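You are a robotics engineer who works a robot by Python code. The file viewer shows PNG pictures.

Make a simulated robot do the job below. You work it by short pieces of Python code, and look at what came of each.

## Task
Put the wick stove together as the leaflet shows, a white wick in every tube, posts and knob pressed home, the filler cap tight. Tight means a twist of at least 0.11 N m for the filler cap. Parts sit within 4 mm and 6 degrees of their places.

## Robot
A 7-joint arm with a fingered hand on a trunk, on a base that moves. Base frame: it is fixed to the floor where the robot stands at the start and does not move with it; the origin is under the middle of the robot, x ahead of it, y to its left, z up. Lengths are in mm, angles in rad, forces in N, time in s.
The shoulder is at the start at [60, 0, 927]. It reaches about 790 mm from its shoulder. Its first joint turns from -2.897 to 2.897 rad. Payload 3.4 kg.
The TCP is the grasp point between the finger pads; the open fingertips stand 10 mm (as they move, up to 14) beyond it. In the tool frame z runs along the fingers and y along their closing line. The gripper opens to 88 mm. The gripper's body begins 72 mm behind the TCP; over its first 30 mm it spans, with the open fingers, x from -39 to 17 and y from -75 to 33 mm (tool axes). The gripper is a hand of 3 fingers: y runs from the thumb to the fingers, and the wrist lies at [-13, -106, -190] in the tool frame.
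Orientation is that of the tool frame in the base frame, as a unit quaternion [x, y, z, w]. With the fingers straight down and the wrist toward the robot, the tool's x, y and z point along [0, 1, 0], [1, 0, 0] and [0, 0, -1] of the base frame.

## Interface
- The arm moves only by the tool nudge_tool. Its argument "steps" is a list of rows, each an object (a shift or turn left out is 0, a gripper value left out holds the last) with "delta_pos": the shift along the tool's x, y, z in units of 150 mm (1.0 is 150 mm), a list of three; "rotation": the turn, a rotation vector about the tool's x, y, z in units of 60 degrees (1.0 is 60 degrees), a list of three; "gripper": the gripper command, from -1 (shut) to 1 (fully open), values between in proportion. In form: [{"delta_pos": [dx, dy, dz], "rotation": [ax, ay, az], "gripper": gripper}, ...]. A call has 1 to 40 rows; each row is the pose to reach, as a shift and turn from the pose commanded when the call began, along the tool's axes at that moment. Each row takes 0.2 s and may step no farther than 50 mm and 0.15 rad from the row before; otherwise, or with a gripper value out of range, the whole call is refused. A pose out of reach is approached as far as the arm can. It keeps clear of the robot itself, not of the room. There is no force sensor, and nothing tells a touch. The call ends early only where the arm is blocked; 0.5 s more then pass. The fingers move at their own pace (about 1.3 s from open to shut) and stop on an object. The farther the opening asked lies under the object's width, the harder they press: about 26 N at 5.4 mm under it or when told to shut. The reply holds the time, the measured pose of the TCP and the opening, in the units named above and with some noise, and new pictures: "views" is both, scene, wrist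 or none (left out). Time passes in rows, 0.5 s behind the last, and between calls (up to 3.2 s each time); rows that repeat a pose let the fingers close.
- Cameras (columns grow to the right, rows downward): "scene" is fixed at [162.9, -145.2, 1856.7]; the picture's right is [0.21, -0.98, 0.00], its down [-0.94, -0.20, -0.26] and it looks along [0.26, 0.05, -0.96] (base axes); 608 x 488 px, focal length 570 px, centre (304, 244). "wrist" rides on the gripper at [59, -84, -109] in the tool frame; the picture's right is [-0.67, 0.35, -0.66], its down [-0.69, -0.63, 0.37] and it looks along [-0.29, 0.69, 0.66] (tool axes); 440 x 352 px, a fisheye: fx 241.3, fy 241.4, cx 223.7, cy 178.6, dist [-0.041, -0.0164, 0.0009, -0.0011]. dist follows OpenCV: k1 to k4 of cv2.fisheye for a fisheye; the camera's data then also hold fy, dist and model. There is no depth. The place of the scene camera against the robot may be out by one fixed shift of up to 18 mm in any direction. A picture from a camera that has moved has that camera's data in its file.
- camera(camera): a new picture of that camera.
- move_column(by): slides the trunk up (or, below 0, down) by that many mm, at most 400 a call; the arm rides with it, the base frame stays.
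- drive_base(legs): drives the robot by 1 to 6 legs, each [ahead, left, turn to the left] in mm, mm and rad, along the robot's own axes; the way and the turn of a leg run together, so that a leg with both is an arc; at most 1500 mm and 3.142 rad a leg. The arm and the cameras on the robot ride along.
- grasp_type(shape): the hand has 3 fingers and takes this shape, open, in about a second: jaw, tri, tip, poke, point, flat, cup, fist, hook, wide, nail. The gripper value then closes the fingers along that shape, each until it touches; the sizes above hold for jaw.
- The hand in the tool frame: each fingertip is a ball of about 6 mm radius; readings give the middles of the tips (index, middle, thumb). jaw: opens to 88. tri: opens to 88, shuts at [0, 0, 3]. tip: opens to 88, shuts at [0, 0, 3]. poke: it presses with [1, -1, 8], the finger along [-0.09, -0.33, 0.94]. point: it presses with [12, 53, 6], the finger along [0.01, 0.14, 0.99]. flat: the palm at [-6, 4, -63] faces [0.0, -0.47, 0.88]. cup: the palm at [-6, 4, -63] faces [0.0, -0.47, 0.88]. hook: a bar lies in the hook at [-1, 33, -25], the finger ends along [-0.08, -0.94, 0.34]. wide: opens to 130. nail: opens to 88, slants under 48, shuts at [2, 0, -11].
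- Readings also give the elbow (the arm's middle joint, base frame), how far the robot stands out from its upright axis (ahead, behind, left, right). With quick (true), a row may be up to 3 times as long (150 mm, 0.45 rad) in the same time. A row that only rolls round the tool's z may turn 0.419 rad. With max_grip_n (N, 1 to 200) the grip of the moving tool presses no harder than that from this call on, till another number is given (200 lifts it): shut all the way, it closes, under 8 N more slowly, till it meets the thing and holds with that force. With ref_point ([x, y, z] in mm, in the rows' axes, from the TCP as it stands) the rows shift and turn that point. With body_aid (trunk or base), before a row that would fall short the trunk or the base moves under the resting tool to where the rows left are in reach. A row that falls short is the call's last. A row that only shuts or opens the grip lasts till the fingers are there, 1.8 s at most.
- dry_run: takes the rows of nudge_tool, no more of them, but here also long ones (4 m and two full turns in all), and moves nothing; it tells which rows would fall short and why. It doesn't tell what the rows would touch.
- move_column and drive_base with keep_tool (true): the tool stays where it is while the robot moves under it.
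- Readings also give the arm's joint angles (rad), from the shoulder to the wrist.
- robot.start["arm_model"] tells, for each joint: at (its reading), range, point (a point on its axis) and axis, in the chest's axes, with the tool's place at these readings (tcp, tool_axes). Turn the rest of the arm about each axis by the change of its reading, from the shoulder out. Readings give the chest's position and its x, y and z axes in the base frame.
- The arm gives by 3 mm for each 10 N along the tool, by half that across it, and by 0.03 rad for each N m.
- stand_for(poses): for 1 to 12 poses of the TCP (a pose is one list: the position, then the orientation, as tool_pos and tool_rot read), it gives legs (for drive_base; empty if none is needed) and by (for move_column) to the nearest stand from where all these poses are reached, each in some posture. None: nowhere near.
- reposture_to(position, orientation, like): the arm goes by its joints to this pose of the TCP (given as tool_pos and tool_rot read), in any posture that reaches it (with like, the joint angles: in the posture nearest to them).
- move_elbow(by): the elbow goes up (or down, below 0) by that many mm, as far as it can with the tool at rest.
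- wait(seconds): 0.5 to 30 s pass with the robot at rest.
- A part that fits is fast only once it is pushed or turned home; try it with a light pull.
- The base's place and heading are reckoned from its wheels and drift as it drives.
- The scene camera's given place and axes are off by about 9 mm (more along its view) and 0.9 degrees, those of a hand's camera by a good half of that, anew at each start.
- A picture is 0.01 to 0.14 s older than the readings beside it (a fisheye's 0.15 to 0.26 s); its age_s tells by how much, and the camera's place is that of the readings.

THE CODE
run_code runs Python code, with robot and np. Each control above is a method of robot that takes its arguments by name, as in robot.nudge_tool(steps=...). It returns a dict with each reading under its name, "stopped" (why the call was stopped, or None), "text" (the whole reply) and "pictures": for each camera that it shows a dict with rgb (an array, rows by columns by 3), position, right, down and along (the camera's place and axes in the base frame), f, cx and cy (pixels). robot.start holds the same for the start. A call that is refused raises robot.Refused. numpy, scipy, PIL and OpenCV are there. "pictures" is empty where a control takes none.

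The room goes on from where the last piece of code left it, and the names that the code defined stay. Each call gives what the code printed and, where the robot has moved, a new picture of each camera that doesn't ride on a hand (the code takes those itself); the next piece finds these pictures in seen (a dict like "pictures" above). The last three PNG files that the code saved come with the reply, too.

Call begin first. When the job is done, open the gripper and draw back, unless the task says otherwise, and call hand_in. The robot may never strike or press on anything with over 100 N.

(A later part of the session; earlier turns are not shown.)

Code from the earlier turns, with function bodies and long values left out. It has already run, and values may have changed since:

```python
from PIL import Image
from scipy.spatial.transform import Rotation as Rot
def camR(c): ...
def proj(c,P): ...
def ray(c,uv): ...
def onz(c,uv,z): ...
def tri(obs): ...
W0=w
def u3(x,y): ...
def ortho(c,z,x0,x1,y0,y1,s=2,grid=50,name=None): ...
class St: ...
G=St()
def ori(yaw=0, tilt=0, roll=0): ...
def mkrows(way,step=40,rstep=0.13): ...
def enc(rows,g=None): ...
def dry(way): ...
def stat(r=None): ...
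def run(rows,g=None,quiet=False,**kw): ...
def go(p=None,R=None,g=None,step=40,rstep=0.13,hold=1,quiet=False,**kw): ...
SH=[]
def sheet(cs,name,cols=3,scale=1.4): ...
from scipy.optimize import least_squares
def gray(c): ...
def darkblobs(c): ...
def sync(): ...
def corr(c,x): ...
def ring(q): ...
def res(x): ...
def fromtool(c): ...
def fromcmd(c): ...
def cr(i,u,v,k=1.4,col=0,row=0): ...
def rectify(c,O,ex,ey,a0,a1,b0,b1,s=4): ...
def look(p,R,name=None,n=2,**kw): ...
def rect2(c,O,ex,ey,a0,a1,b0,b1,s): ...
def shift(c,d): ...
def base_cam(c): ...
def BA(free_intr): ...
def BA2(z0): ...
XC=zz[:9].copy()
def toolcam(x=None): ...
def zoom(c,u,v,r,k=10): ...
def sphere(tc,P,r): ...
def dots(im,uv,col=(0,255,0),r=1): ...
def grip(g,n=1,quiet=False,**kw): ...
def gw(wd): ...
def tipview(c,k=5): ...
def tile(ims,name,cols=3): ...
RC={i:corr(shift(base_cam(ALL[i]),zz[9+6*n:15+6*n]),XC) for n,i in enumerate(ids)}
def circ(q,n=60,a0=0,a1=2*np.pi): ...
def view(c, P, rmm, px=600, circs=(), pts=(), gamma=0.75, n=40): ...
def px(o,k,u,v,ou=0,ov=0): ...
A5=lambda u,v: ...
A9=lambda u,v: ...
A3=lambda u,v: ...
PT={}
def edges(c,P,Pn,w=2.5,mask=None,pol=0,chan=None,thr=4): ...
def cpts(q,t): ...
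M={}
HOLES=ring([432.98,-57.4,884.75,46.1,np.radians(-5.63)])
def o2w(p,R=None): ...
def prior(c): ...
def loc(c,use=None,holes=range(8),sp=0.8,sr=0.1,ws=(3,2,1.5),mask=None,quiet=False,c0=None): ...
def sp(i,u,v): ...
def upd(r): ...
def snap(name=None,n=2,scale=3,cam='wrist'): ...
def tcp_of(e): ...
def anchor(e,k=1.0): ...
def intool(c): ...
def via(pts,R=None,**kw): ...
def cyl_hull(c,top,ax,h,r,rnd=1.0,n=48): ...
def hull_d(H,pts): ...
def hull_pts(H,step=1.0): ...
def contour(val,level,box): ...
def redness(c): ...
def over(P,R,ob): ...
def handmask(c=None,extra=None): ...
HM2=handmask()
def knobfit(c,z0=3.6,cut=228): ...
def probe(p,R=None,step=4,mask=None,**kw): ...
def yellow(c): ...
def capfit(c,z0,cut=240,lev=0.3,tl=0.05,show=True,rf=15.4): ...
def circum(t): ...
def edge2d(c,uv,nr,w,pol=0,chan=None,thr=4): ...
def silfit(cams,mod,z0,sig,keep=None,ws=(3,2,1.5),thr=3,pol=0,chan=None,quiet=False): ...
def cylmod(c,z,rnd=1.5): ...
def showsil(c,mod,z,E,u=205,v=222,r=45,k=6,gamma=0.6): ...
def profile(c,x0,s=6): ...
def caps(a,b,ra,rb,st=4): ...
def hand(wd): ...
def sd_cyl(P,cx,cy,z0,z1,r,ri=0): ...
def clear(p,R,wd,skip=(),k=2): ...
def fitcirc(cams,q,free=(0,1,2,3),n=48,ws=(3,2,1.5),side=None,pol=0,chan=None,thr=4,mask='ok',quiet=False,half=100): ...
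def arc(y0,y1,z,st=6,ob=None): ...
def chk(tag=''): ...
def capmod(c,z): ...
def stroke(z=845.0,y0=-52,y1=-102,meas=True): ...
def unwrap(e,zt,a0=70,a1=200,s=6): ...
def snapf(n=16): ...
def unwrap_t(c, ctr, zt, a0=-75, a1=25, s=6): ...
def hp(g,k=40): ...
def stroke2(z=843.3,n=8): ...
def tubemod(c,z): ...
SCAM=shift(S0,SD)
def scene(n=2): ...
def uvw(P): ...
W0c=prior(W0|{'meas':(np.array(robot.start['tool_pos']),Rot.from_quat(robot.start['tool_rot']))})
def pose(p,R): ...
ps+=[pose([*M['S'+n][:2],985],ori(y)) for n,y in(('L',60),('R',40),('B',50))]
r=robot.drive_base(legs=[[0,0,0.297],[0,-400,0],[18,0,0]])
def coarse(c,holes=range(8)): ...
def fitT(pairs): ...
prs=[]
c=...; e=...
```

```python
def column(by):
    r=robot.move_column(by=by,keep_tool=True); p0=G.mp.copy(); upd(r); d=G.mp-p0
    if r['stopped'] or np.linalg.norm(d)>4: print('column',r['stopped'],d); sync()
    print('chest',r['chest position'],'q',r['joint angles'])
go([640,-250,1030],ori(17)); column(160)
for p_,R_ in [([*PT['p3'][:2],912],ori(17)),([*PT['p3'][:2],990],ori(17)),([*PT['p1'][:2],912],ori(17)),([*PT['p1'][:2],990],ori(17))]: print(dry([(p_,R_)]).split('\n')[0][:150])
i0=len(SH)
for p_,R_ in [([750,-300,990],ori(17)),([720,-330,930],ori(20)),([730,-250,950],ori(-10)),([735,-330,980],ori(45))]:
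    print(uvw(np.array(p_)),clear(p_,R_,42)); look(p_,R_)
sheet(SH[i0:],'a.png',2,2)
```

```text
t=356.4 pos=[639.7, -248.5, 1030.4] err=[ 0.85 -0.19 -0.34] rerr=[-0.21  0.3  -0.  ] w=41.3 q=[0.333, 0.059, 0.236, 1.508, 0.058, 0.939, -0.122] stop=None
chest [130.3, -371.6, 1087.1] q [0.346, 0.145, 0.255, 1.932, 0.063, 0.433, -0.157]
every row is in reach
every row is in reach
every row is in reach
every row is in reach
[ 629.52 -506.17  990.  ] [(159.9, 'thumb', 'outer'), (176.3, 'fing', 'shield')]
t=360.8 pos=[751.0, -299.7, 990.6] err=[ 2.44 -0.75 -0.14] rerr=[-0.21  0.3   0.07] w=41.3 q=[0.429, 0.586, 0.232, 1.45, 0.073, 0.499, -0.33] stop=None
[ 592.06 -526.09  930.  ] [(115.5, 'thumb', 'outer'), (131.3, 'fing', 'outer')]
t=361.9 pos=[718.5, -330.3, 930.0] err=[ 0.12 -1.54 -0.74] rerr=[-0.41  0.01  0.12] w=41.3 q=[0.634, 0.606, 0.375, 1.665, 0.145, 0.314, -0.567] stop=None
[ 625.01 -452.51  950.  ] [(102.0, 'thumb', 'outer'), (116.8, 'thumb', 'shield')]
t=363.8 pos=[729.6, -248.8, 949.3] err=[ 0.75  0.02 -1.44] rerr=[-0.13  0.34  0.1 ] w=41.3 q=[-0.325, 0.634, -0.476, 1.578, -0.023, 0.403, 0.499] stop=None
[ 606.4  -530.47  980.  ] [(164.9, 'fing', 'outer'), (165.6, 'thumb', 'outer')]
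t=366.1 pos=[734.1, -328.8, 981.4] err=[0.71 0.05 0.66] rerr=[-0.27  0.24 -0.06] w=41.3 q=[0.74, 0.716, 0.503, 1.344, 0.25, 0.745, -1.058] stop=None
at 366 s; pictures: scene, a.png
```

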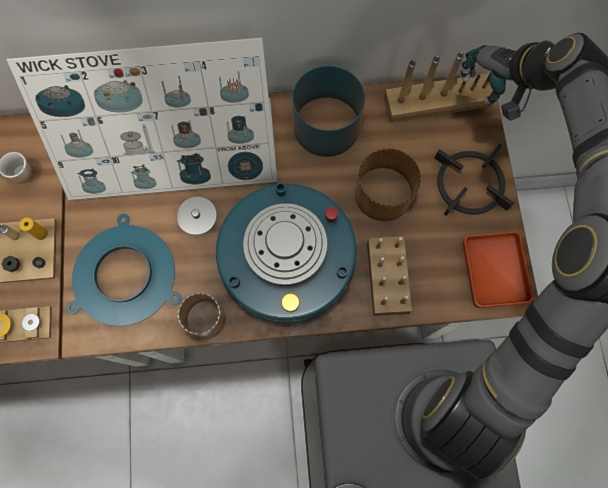

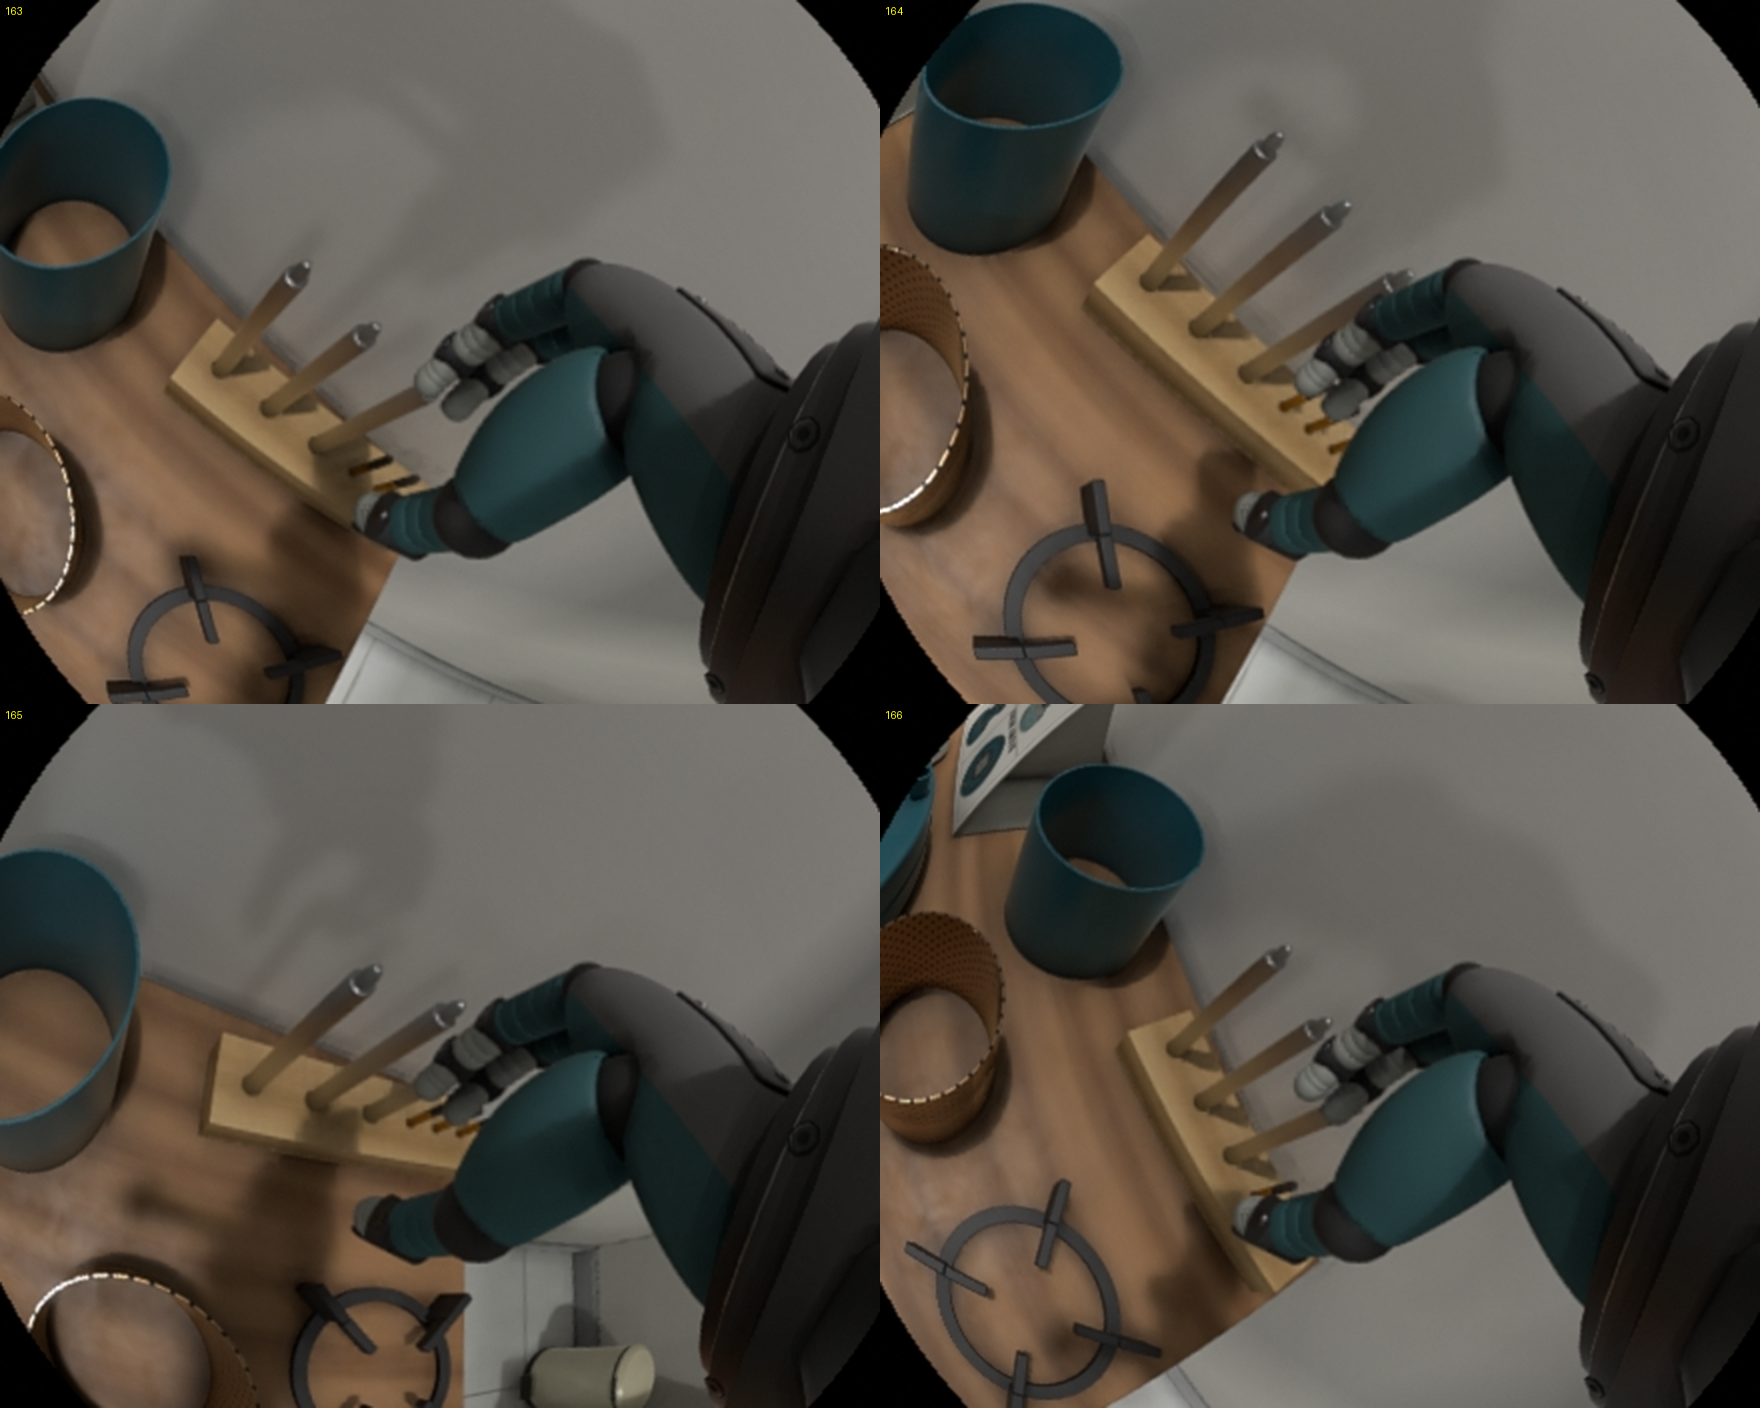

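```python
PC=[prior(SH[i]) for i in range(163,167)]
def s2(n,u,v): return (PC[n],np.array([(u-(n%2)*880+.5)/2-.5,(v-(n//2)*704+.5)/2-.5]))
for nm,ob in dict(t1=[s2(0,308,263),s2(1,1281,133),s2(2,380,966),s2(3,1289,947)],t2=[s2(0,379,325),s2(1,1349,203),s2(2,464,1003),s2(3,1331,1020)],t3=[s2(1,1412,271),sp(42,1696,186),sp(44,935,504),(RC[0],u3(841,334))],
   f1=[s2(0,223,366),s2(1,1151,281),s2(2,253,1085),s2(3,1177,1047)],f2=[s2(0,271,408),s2(1,1200,328),s2(2,317,1102),s2(3,1205,1100)],f3=[s2(0,319,446),s2(1,1249,373),s2(2,372,1112),s2(3,1234,1154)],corner=[s2(0,169,377),s2(1,1087,290),s2(2,207,1128),s2(3,1129,1031)]).items():
    PT[nm],e=tri(ob); print(nm,PT[nm],e)
def rod_edges(c,A,B,r,n=30,t0=0.1,t1=0.95):
    t=np.linspace(t0,t1,n)[:,None]; P=A+(B-A)*t; ax=(B-A)/np.linalg.norm(B-A); v=P-c['position']; s=np.cross(ax,v); s/=np.linalg.norm(s,axis=1)[:,None]
    P2=np.r_[P+r*s,P-r*s]; uv=proj(c,P2); tg=proj(c,P2+ax*0.5)-uv; tg/=np.linalg.norm(tg,axis=1)[:,None]; nr=np.c_[tg[:,1],-tg[:,0]]
    nr*=np.sign(((uv-proj(c,np.r_[P,P]))*nr).sum(1))[:,None]; return uv,nr
def rodfit(cams,A,B,r,sigA=3,sigB=3,sigr=0.5,mask=None,ws=(3,2,1.5),t0=0.1,t1=0.95,n=30,thr=2.5,quiet=False):
    A=np.array(A,float);B=np.array(B,float); z0=np.r_[A[:2],B[:2],r]; z=z0.copy(); sig=np.array([sigA,sigA,sigB,sigB,sigr])
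    md=lambda c,z:rod_edges(c,np.r_[z[:2],A[2]],np.r_[z[2:4],B[2]],z[4],n,t0,t1)
    for w_ in ws:
        D=[]
        for c in cams:
            uv,nr=md(c,z); ok,e=edge2d(c,uv,nr,w_,thr=thr); ok&=(uv[:,0]>2)&(uv[:,0]<437)&(uv[:,1]>2)&(uv[:,1]<349)
            if mask is not None: ok&=mask[np.clip(uv[:,1].round().astype(int),0,351),np.clip(uv[:,0].round().astype(int),0,439)]
            D.append((c,ok,e,nr))
        def rr(z): return np.concatenate([((md(c,z)[0]-e)*nr).sum(1)[ok] for c,ok,e,nr in D])
        def res(z):
            r=rr(z); return np.r_[np.sign(r)*np.sqrt(np.log1p((r/0.4)**2))*0.8,(z-z0)/sig]
        z=least_squares(res,z).x
    if not quiet: print('rod',z,'n',len(rr(z)),'med',np.median(abs(rr(z))).round(2))
    return np.r_[z[:2],A[2]],np.r_[z[2:4],B[2]],z[4],D
ROD={}
for k in '123':
    A=PT['f'+k]; B=PT['t'+k]+(PT['f'+k]-PT['t'+k])*14/140; ROD[k]=rodfit(PC,A,B,6,mask=HM2)[:3]
ims=[view(PC[i],PT['t1']-[0,0,10],25,600,[[*ROD['1'][1],6]],pts=[PT['t1']],n=16) for i in (1,2)]+[view(PC[1],PT['f1'],25,600,[[*ROD['1'][0],6]],n=16)]
tile(ims,'a.png')
```

```text
t1 [ 798.37 -218.16  937.31] [1.08, 1.94, 0.64, 1.19]
t2 [ 814.95 -260.5   937.68] [1.3, 2.18, 0.79, 1.4]
t3 [ 824.9  -303.62  939.63] [0.7, 0.76, 1.5, 0.53]
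f1 [ 799.   -218.24  795.38] [1.85, 2.0, 1.44, 1.38]
f2 [ 813.55 -261.02  798.2 ] [1.42, 1.96, 1.34, 1.69]
f3 [ 832.35 -302.52  794.88] [0.98, 1.5, 0.62, 1.52]
corner [ 760.13 -205.7   788.83] [2.2, 4.31, 1.76, 2.93]
rod [ 798.48 -218.39  798.04 -218.54    6.25] n 236 med 0.31
rod [ 813.98 -260.39  813.58 -260.73    6.66] n 180 med 0.29
rod [ 834.83 -302.67  826.02 -303.34    6.  ] n 28 med 0.1
at 366 s; pictures: a.png
```

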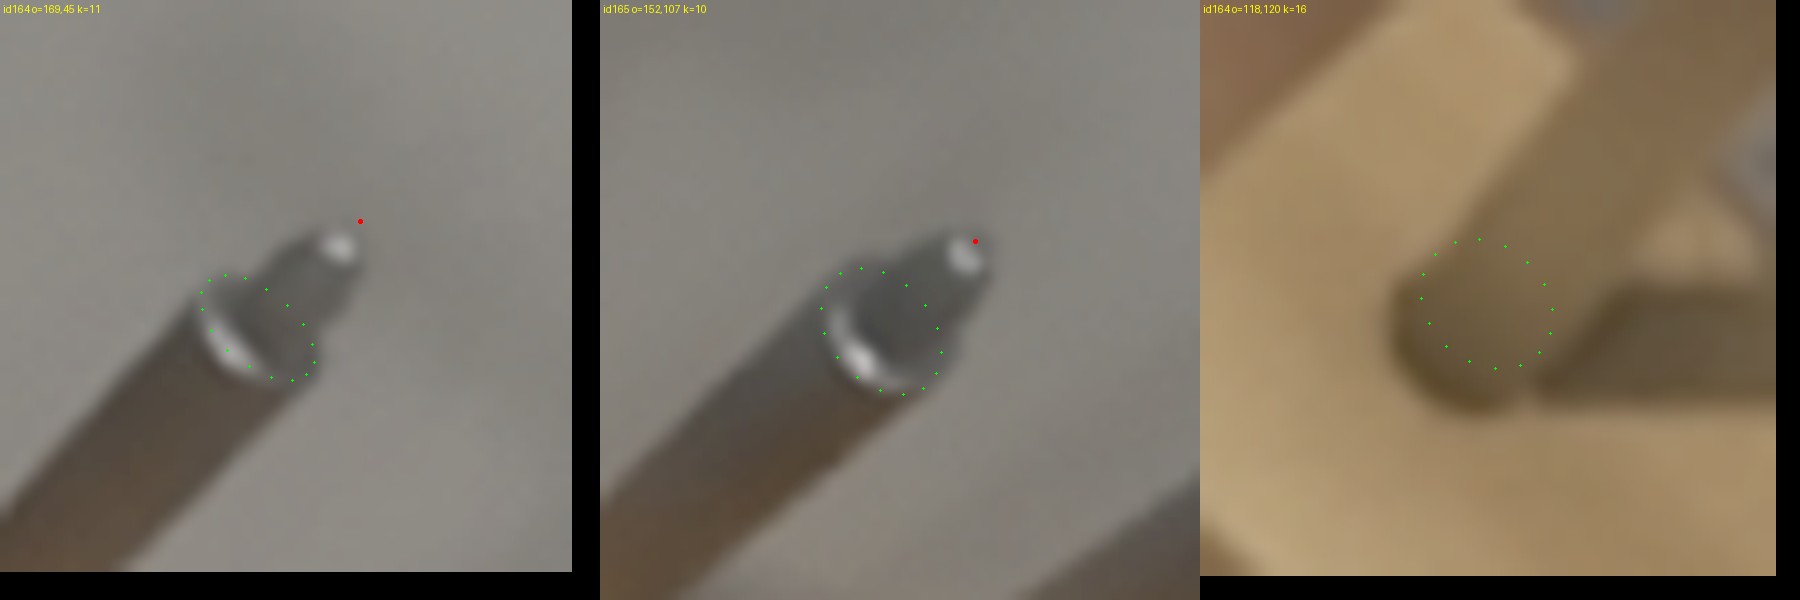

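```python
R_=ori(17); PP={'1':np.array([798.2,-218.5]),'2':np.array([813.7,-260.6]),'3':np.array([829.0,-302.8])}
GO=np.array([-2.0,0.5,0])
def rod_in_tool(c,x=-2,y=0.5,z0=20,z1=105,sigA=2,sigB=3,**kw):
    return rodfit([intool(c)],[x,y,z0],[x,y,z1],6.2,sigA,sigB,0.2,mask=None,t0=0.,t1=1,**kw)
grip(gw(32),n=2)
tg=over([*PP['1'],0],R_,GO)
via([(tg+[-20,-5,985],R_)]); c=look(tg+[0,0,960],R_,step=15); e=prior(c); anchor(e,0.6)
A,B,r_,D=rodfit([e],[*PP['1'],800],[*PP['1'],920],6.2,1.5,1.5,0.2,mask=None)
c0=look(tg+[0,0,907],R_,step=15); e0=prior(c0)
tile([view(x,[*PP['1'],880],90,800,[[*PP['1'],923.5,6.1],[*PP['1'],790,6.1]],n=16) for x in(e,e0)],'a.png')
```

```text
w 31.9 tips [[5.0, 19.2, 3.1], [-9.1, 22.8, 3.2], [-0.3, -20.2, 2.2]] err [ 0.81 -0.05  0.56]
t=368.4 pos=[776.8, -220.7, 985.8] err=[0.66 0.13 0.06] rerr=[ 0.16  0.02 -0.  ] w=33.0 q=[0.147, 0.721, 0.066, 1.232, 0.054, 0.548, -0.15] stop=None
t=369.6 pos=[797.5, -215.3, 959.7] err=[ 1.32  0.64 -1.04] rerr=[ 0.18 -0.14  0.16] w=33.0 q=[0.136, 0.848, 0.061, 1.103, 0.049, 0.548, -0.148] stop=None
anchor [ 1.25 -0.3  -0.81] [ 0.05  0.03 -0.02]
rod [ 797.78 -218.6   797.58 -219.05    6.42] n 57 med 0.11
t=371.1 pos=[797.1, -216.7, 907.0] err=[ 0.93 -0.76 -0.74] rerr=[ 0.02 -0.16  0.16] w=33.0 q=[0.141, 0.932, 0.068, 1.136, 0.051, 0.433, -0.162] stop=None
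at 371 s; pictures: scene, a.png
```

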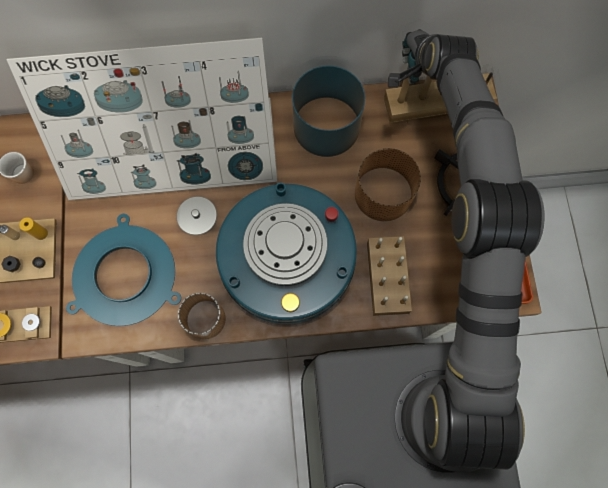

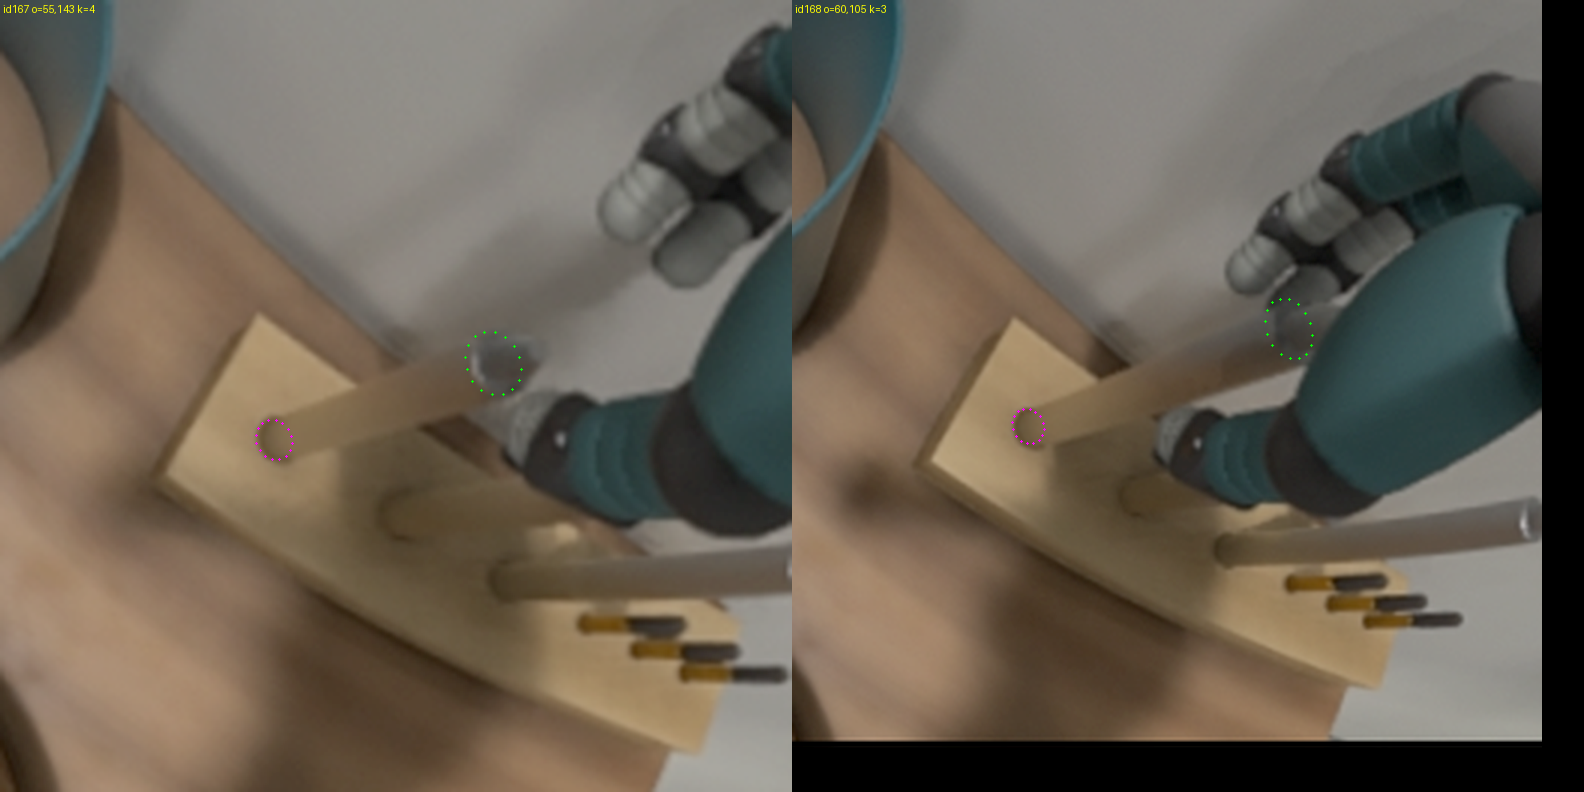

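```python
grip(-1,n=4,max_grip_n=15); c1=snap()
go(G.p+[0,0,12],step=6,quiet=True); go(G.p+[0,0,48],step=12,hold=3); print(G.last['fingertips']); c2=snap(n=4)
def rodview(c,zs=(-16,146),x=-2,y=0.5,px=800): return view(intool(c),[x,y,45],55,px,[[x,y,z,6.1] for z in zs],n=16,gamma=0.7)
tile([rodview(c1),rodview(c2)],'a.png')
```

```text
w 7.4 tips [[4.5, 5.7, 3.3], [-8.7, 5.1, 1.8], [-0.1, -12.9, 2.1]] err [ 0.93 -0.76 -0.84]
t=376.3 pos=[797.0, -215.5, 967.3] err=[ 0.83  0.44 -0.44] rerr=[ 0.18 -0.14  0.16] w=6.7 q=[0.136, 0.836, 0.061, 1.101, 0.049, 0.562, -0.147] stop=None
[[4.5, 5.7, 3.3], [-9.5, 5.0, 2.9], [0.5, -11.6, 1.8]]
at 376 s; pictures: scene, a.png
```

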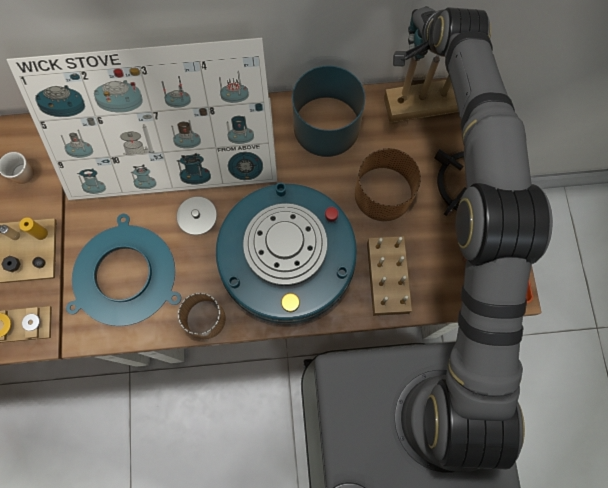

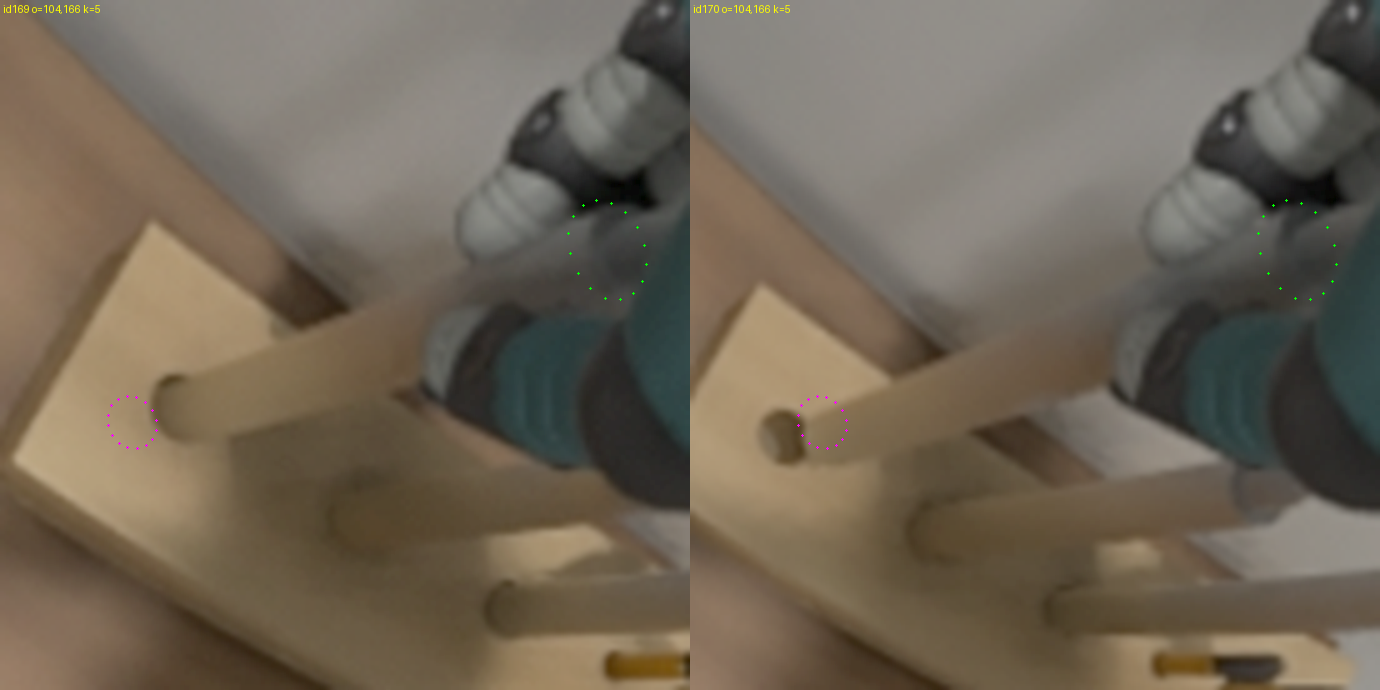

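```python
via([([780,-222,1000],R_),([720,-215,1075],ori(20)),([640,-150,1085],ori(35))],step=25)
column(-140)
R_=ori(50); SB=M['SB']
c=look(SB+[0,0,146+45],R_,step=25,n=3); e=loc(c,mask=HM2); anchor(e)
sc=scene(3)
Pf=G.p+G.R.apply([-2,0,146])
tile([rodview(c),view(sc,Pf+[0,0,60],110,800,pts=[Pf])],'a.png')
```

```text
t=379.5 pos=[639.9, -148.2, 1085.0] err=[ 0.48  0.11 -0.74] rerr=[-0.31 -0.1   0.15] w=6.6 q=[0.129, 0.216, 0.223, 1.653, 0.155, 0.656, -0.339] stop=None
chest [132.1, -371.0, 945.9] q [0.108, 0.243, 0.225, 1.169, 0.086, 1.108, -0.239]
t=384.7 pos=[540.3, -21.5, 1045.7] err=[-0.41  0.75 -0.04] rerr=[-0.07  0.15  0.19] w=6.1 q=[-0.089, 0.154, 0.363, 1.417, 0.047, 0.944, -0.168] stop=None
loc 171 [-0.16 -0.13 -0.02] [ 0.02 -0.02  0.1 ] n 166 8 med 0.08
anchor [0.22 0.96 0.37] [-0.09  0.07  0.19]
at 385 s; pictures: scene, a.png
```

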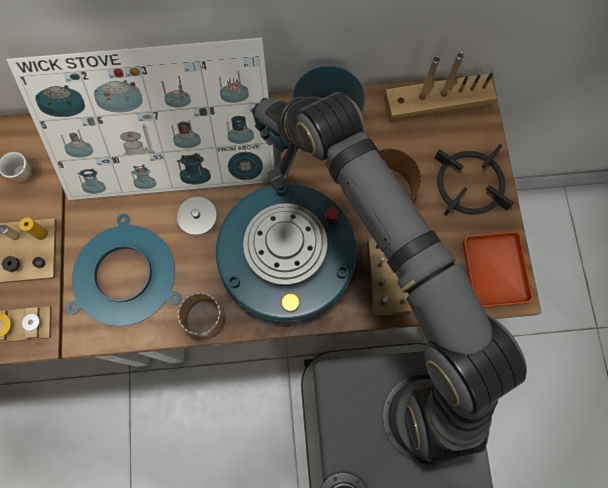

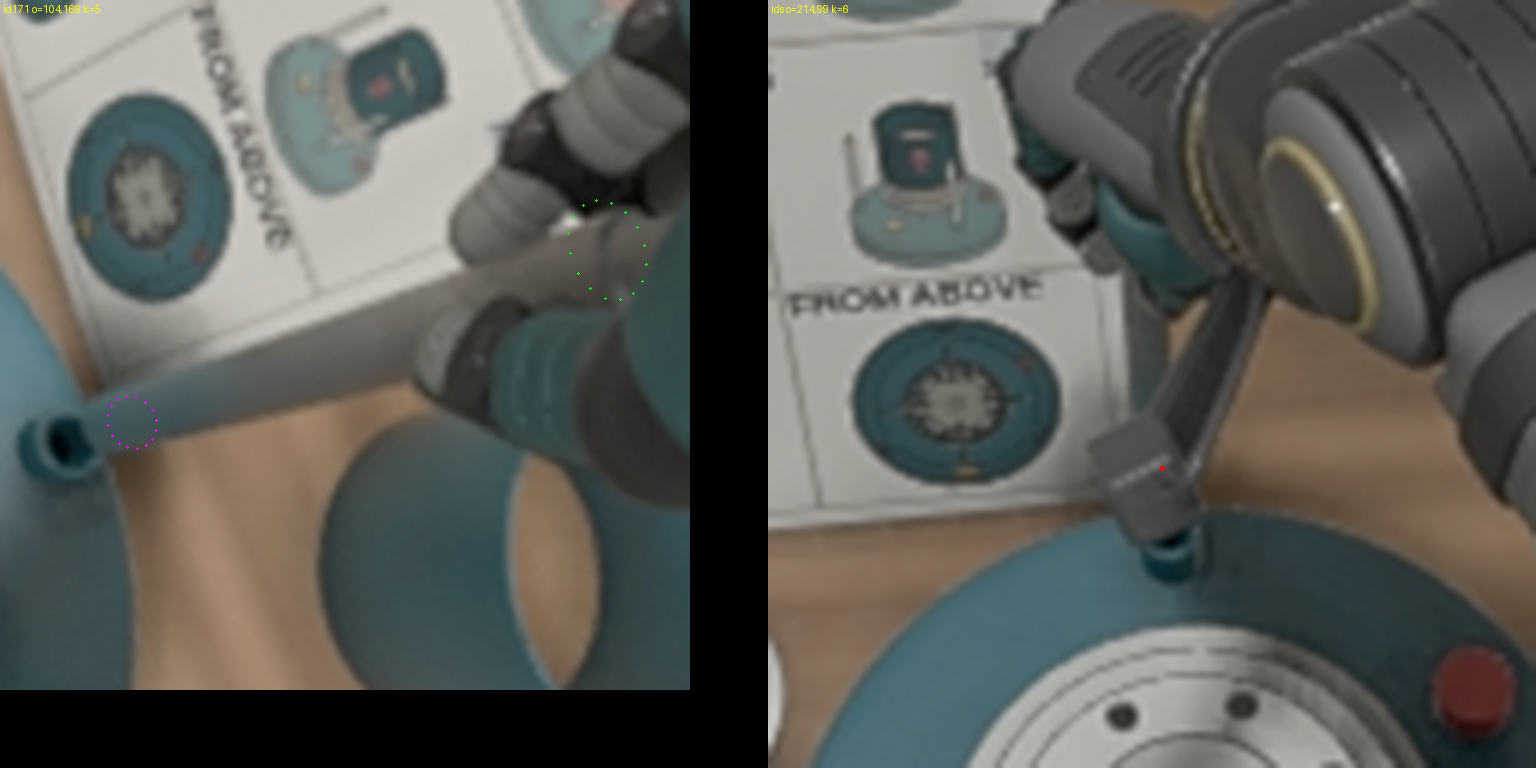

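```python
cA=look(SB+[15,25,146+85],R_,step=15,n=3); print(G.last['fingertips'])
upd(robot.wait(seconds=4)); cB=snap(n=3); print(G.last['fingertips'])
sc=scene(3); Pf=G.p+G.R.apply([3,-2,146])
tile([rodview(cA),rodview(cB),view(sc,Pf+[0,0,30],70,600,pts=[Pf])],'a.png')
```

```text
t=386.1 pos=[555.4, 3.7, 1083.8] err=[-0.45  1.03 -1.94] rerr=[-0.14  0.29  0.19] w=6.7 q=[-0.166, 0.312, 0.365, 1.093, -0.052, 1.115, -0.096] stop=None
[[5.8, 4.3, 3.0], [-9.5, 5.0, 2.9], [-0.8, -12.1, 1.9]]
[[5.8, 4.3, 3.0], [-8.2, 4.7, 1.9], [-0.8, -12.1, 1.9]]
at 390 s; pictures: scene
```

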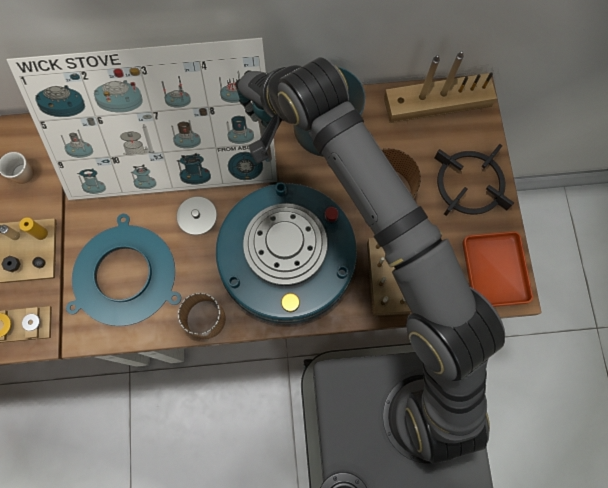

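View /workdir/runs/start0/a.png

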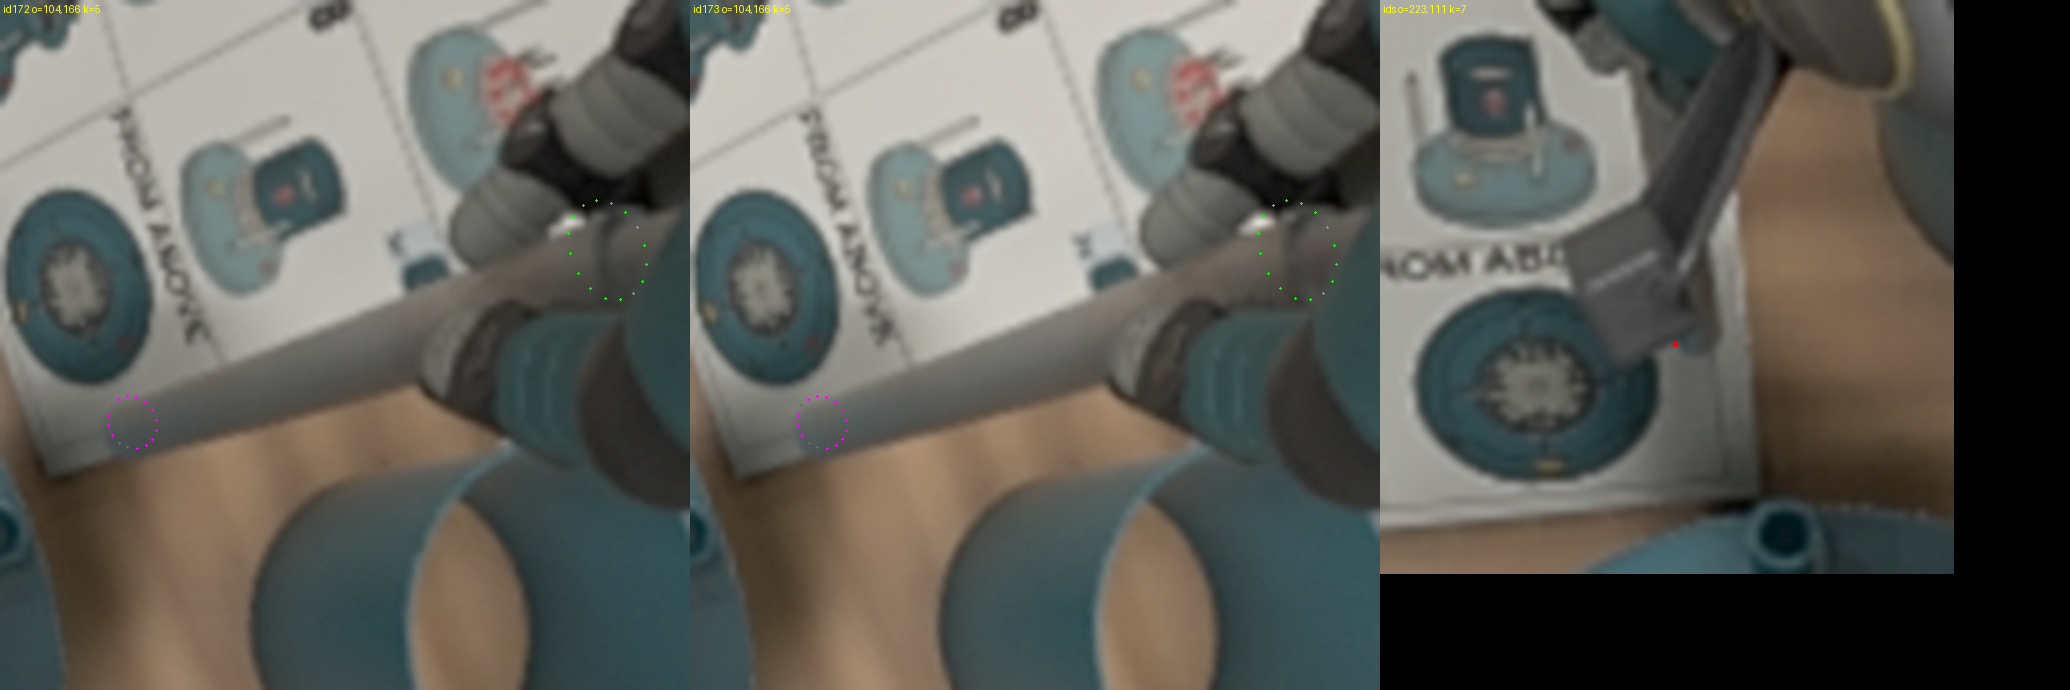

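```python
def postmod(c,z):
    top=np.array([z[0],z[1],-14.]); ft=np.array([z[2],z[3],z[4]]); h=np.linalg.norm(ft-top); return cyl_hull(c,top,(ft-top)/h,h,z[5],0.8)
def postfit(c,z0=None,L=146.5):
    z0=[-2,-1,-2,-1,L,6.1] if z0 is None else z0
    z,E=silfit([intool(c)],postmod,z0,[.5,2,4,4,0.2,0.15],keep=lambda uv:uv[:,0]<184,ws=(3,2,1.5),thr=3)
    return z,showsil(intool(c),postmod,z,E[0],170,235,60,6,0.75)
zp,im=postfit(cB); zp2,im2=postfit(cA)
OB=np.r_[(zp[2:4]+zp2[2:4])/2,zp[4]]; print(OB)
c,e=probe(over(SB+[0,0,15],R_,OB),R_,step=15); anchor(e)
c,e=probe(over(SB+[0,0,3],R_,OB),R_,step=6); anchor(e)
tile([im,view(e,SB,25,700,[M['sockB'],[*SB[:2],857,6.1]],n=16)],'a.png')
```

```text
sil [ -2.11  -4.47  -2.63  -1.95 146.49   6.45] n 88 med 0.12
sil [ -2.12  -4.68  -2.35  -2.14 146.49   6.45] n 88 med 0.13
[ -2.49  -2.05 146.49]
cmd [ 539.97  -21.34 1015.49] vis-cmd [-0.15 -0.77  0.17] read-cmd [-1.12 -0.53 -1.93] rot [-0.04 -0.01  0.1 ] w 6.8
anchor [-0.15 -0.77  0.17] [-0.04 -0.01  0.1 ]
cmd [ 539.97  -21.34 1003.49] vis-cmd [-0.44  0.7  -0.42] read-cmd [-0.93 -0.03 -1.13] rot [-0.19 -0.04 -0.43] w 6.8
anchor [-0.44  0.7  -0.42] [-0.19 -0.04 -0.43]
at 393 s; pictures: scene, a.png
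```

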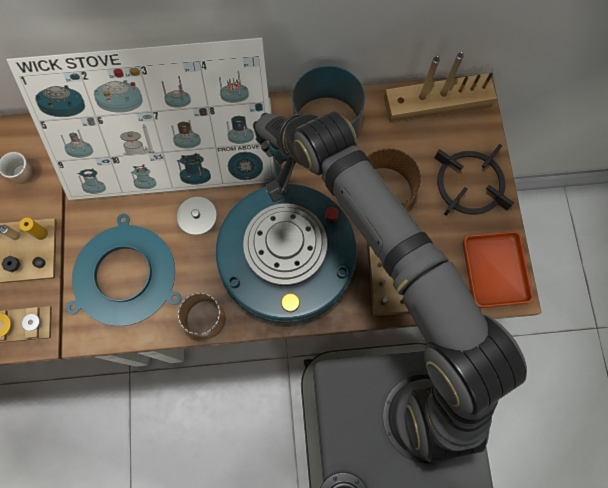

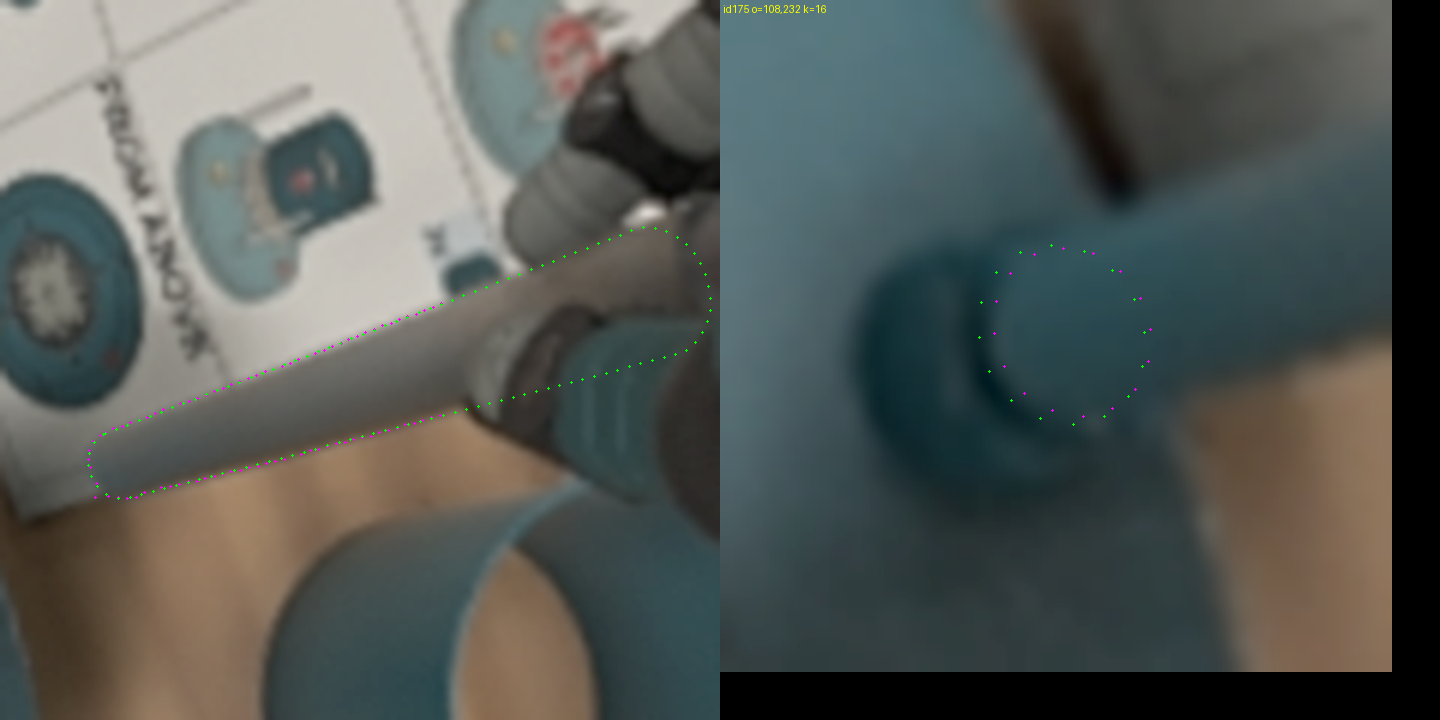

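```python
def insert(T,R,OB,dzs,lim=1.3,r=25,**kw):
    ims=[]
    for dz in dzs:
        c,e=probe(over(T+[0,0,dz],R,OB),R,step=5,**kw); ims.append(view(e,T,r,450)); lag=tcp_of(e)[0][2]-G.p[2]
        if lag>lim: print('lag at',dz,'depth',dz+lag); break
    return ims
ims=insert(SB,R_,OB,(-1,-4,-9,-14,-18,-21,-24,-26)); tile(ims,'a.png',4); print(G.last['fingertips'])
```

```text
cmd [539.97 -21.34 999.49] vis-cmd [ 0.17  0.26 -0.18] read-cmd [ 0.47  0.38 -0.13] rot [0.28 0.08 0.  ] w 6.8
cmd [539.97 -21.34 996.49] vis-cmd [-0.3  -0.2   0.08] read-cmd [-0.03  0.77  0.17] rot [0.23 0.21 0.05] w 6.8
cmd [539.97 -21.34 991.49] vis-cmd [-0.21 -0.64  0.28] read-cmd [-1.02 -0.53  0.27] rot [0.24 0.05 0.05] w 6.8
cmd [539.97 -21.34 986.49] vis-cmd [ 0.1   0.05 -0.05] read-cmd [ 0.37 -0.22 -1.43] rot [0.26 0.09 0.09] w 6.9
cmd [539.97 -21.34 982.49] vis-cmd [-0.51 -0.48 -0.29] read-cmd [-1.52 -0.74 -1.93] rot [0.26 0.08 0.11] w 6.9
cmd [539.97 -21.34 979.49] vis-cmd [ 0.32 -0.55  0.07] read-cmd [-0.12 -0.83 -0.73] rot [0.28 0.07 0.1 ] w 6.9
cmd [539.97 -21.34 976.49] vis-cmd [-0.19 -0.09  0.21] read-cmd [-1.22 -0.83  0.17] rot [0.32 0.14 0.16] w 6.9
cmd [539.97 -21.34 974.49] vis-cmd [ 0.37 -0.66 -0.29] read-cmd [ 0.58 -0.92 -0.63] rot [0.32 0.08 0.1 ] w 6.9
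[[4.0, 5.4, 3.1], [-8.2, 4.7, 1.9], [-0.7, -11.7, 2.1]]
at 400 s; pictures: scene, a.png
```

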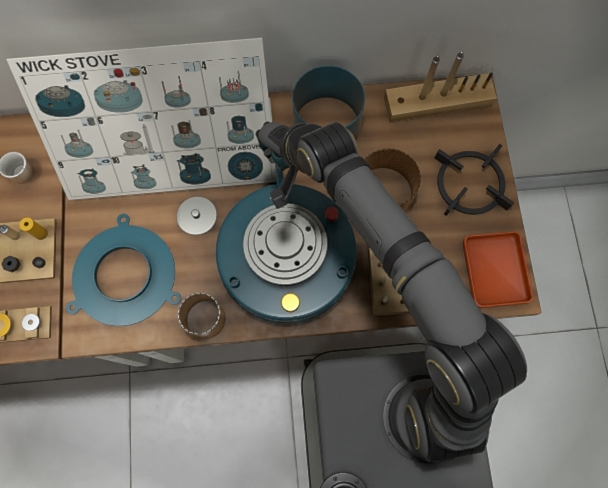

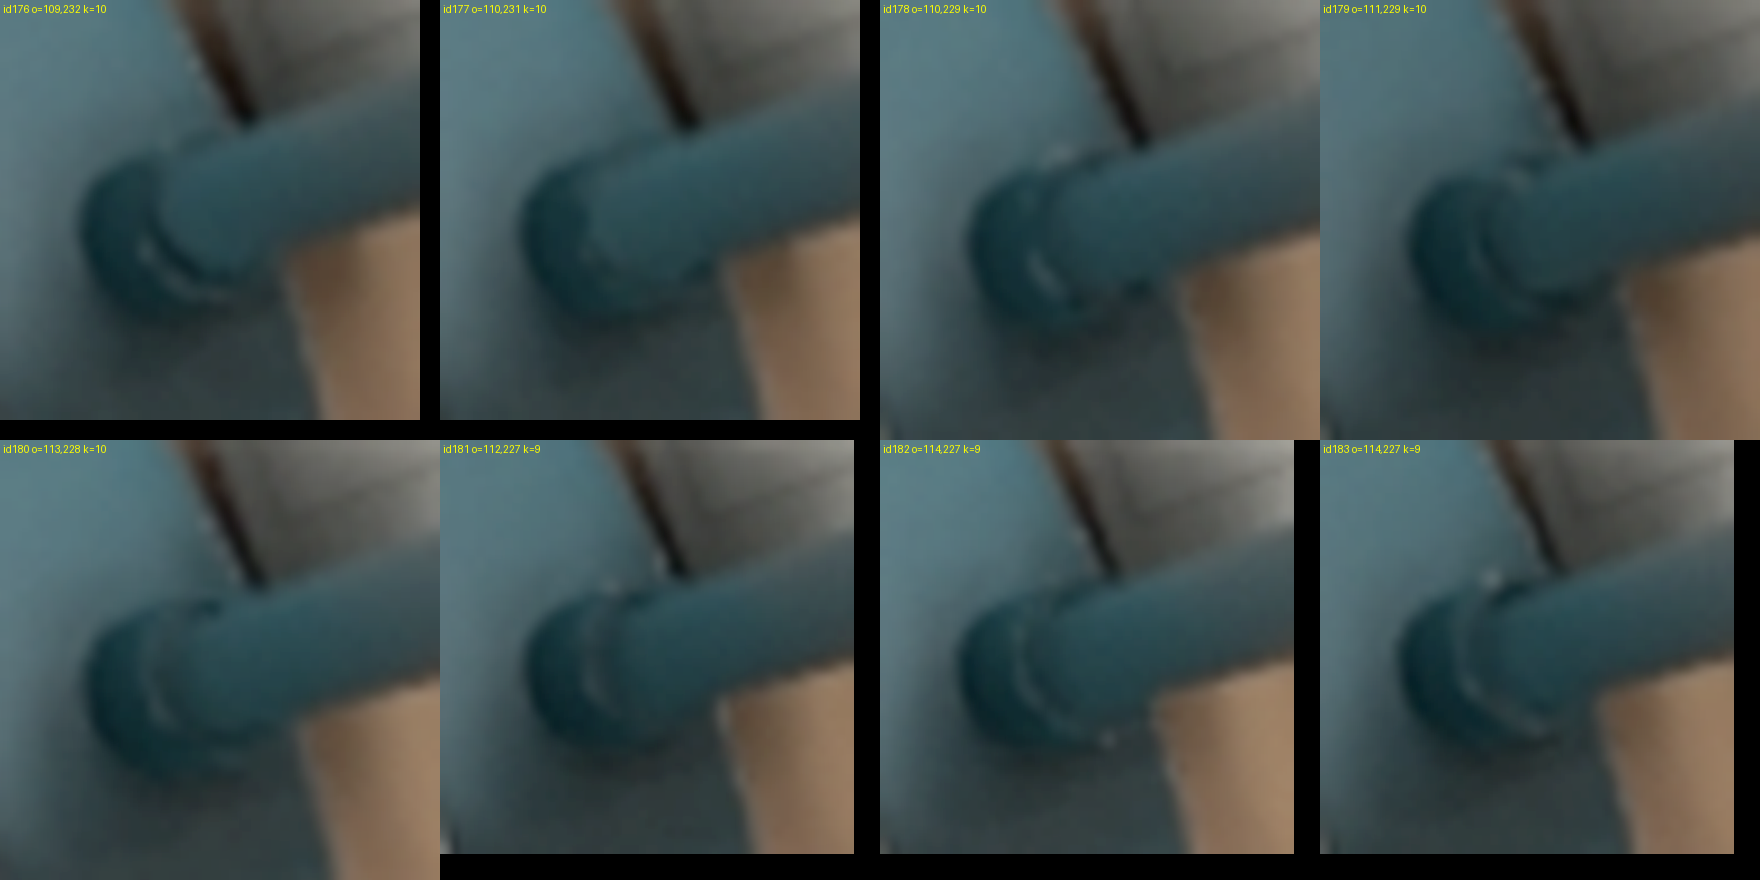

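```python
def shv(c): return view(intool(c),[-2,-2,-8],22,450,[[-2,-2,-14,6.3]],n=16,gamma=0.55)
ims=[shv(cB),shv(SH[-1])]
grip(-1,n=2,max_grip_n=26)
for dz in (-28,-30,-32,-34):
    c,e=probe(over(SB+[0,0,dz],R_,OB),R_,step=5); ims.append(shv(c)); lag=tcp_of(e)[0][2]-G.p[2]; print('depth',dz+lag)
    if lag>5: break
tile(ims,'a.png',3)
```

```text
w 3.6 tips [[4.8, -3.7, -0.1], [-10.0, 7.3, 3.8], [-1.4, -8.9, 1.2]] err [ 0.78 -0.82 -0.53]
cmd [539.97 -21.34 972.49] vis-cmd [-0.42 -0.01  0.32] read-cmd [-0.32 -0.53 -0.63] rot [ 0.14 -0.2   0.03] w 0.0
depth -27.677726157540064
cmd [539.97 -21.34 970.49] vis-cmd [-0.49 -0.01  1.99] read-cmd [-0.33 -0.33  1.07] rot [ 0.3  -0.16 -0.  ] w 0.0
depth -28.013647327432523
cmd [539.97 -21.34 968.49] vis-cmd [-0.49 -0.05  3.87] read-cmd [-0.32 -0.43  2.97] rot [ 0.37 -0.23  0.03] w 0.0
depth -28.127312362480325
cmd [539.97 -21.34 966.49] vis-cmd [-0.62  0.41  5.54] read-cmd [-0.23  0.27  5.57] rot [ 0.33 -0.33  0.07] w 0.0
depth -28.464578010519062
at 406 s; pictures: scene, a.png
```

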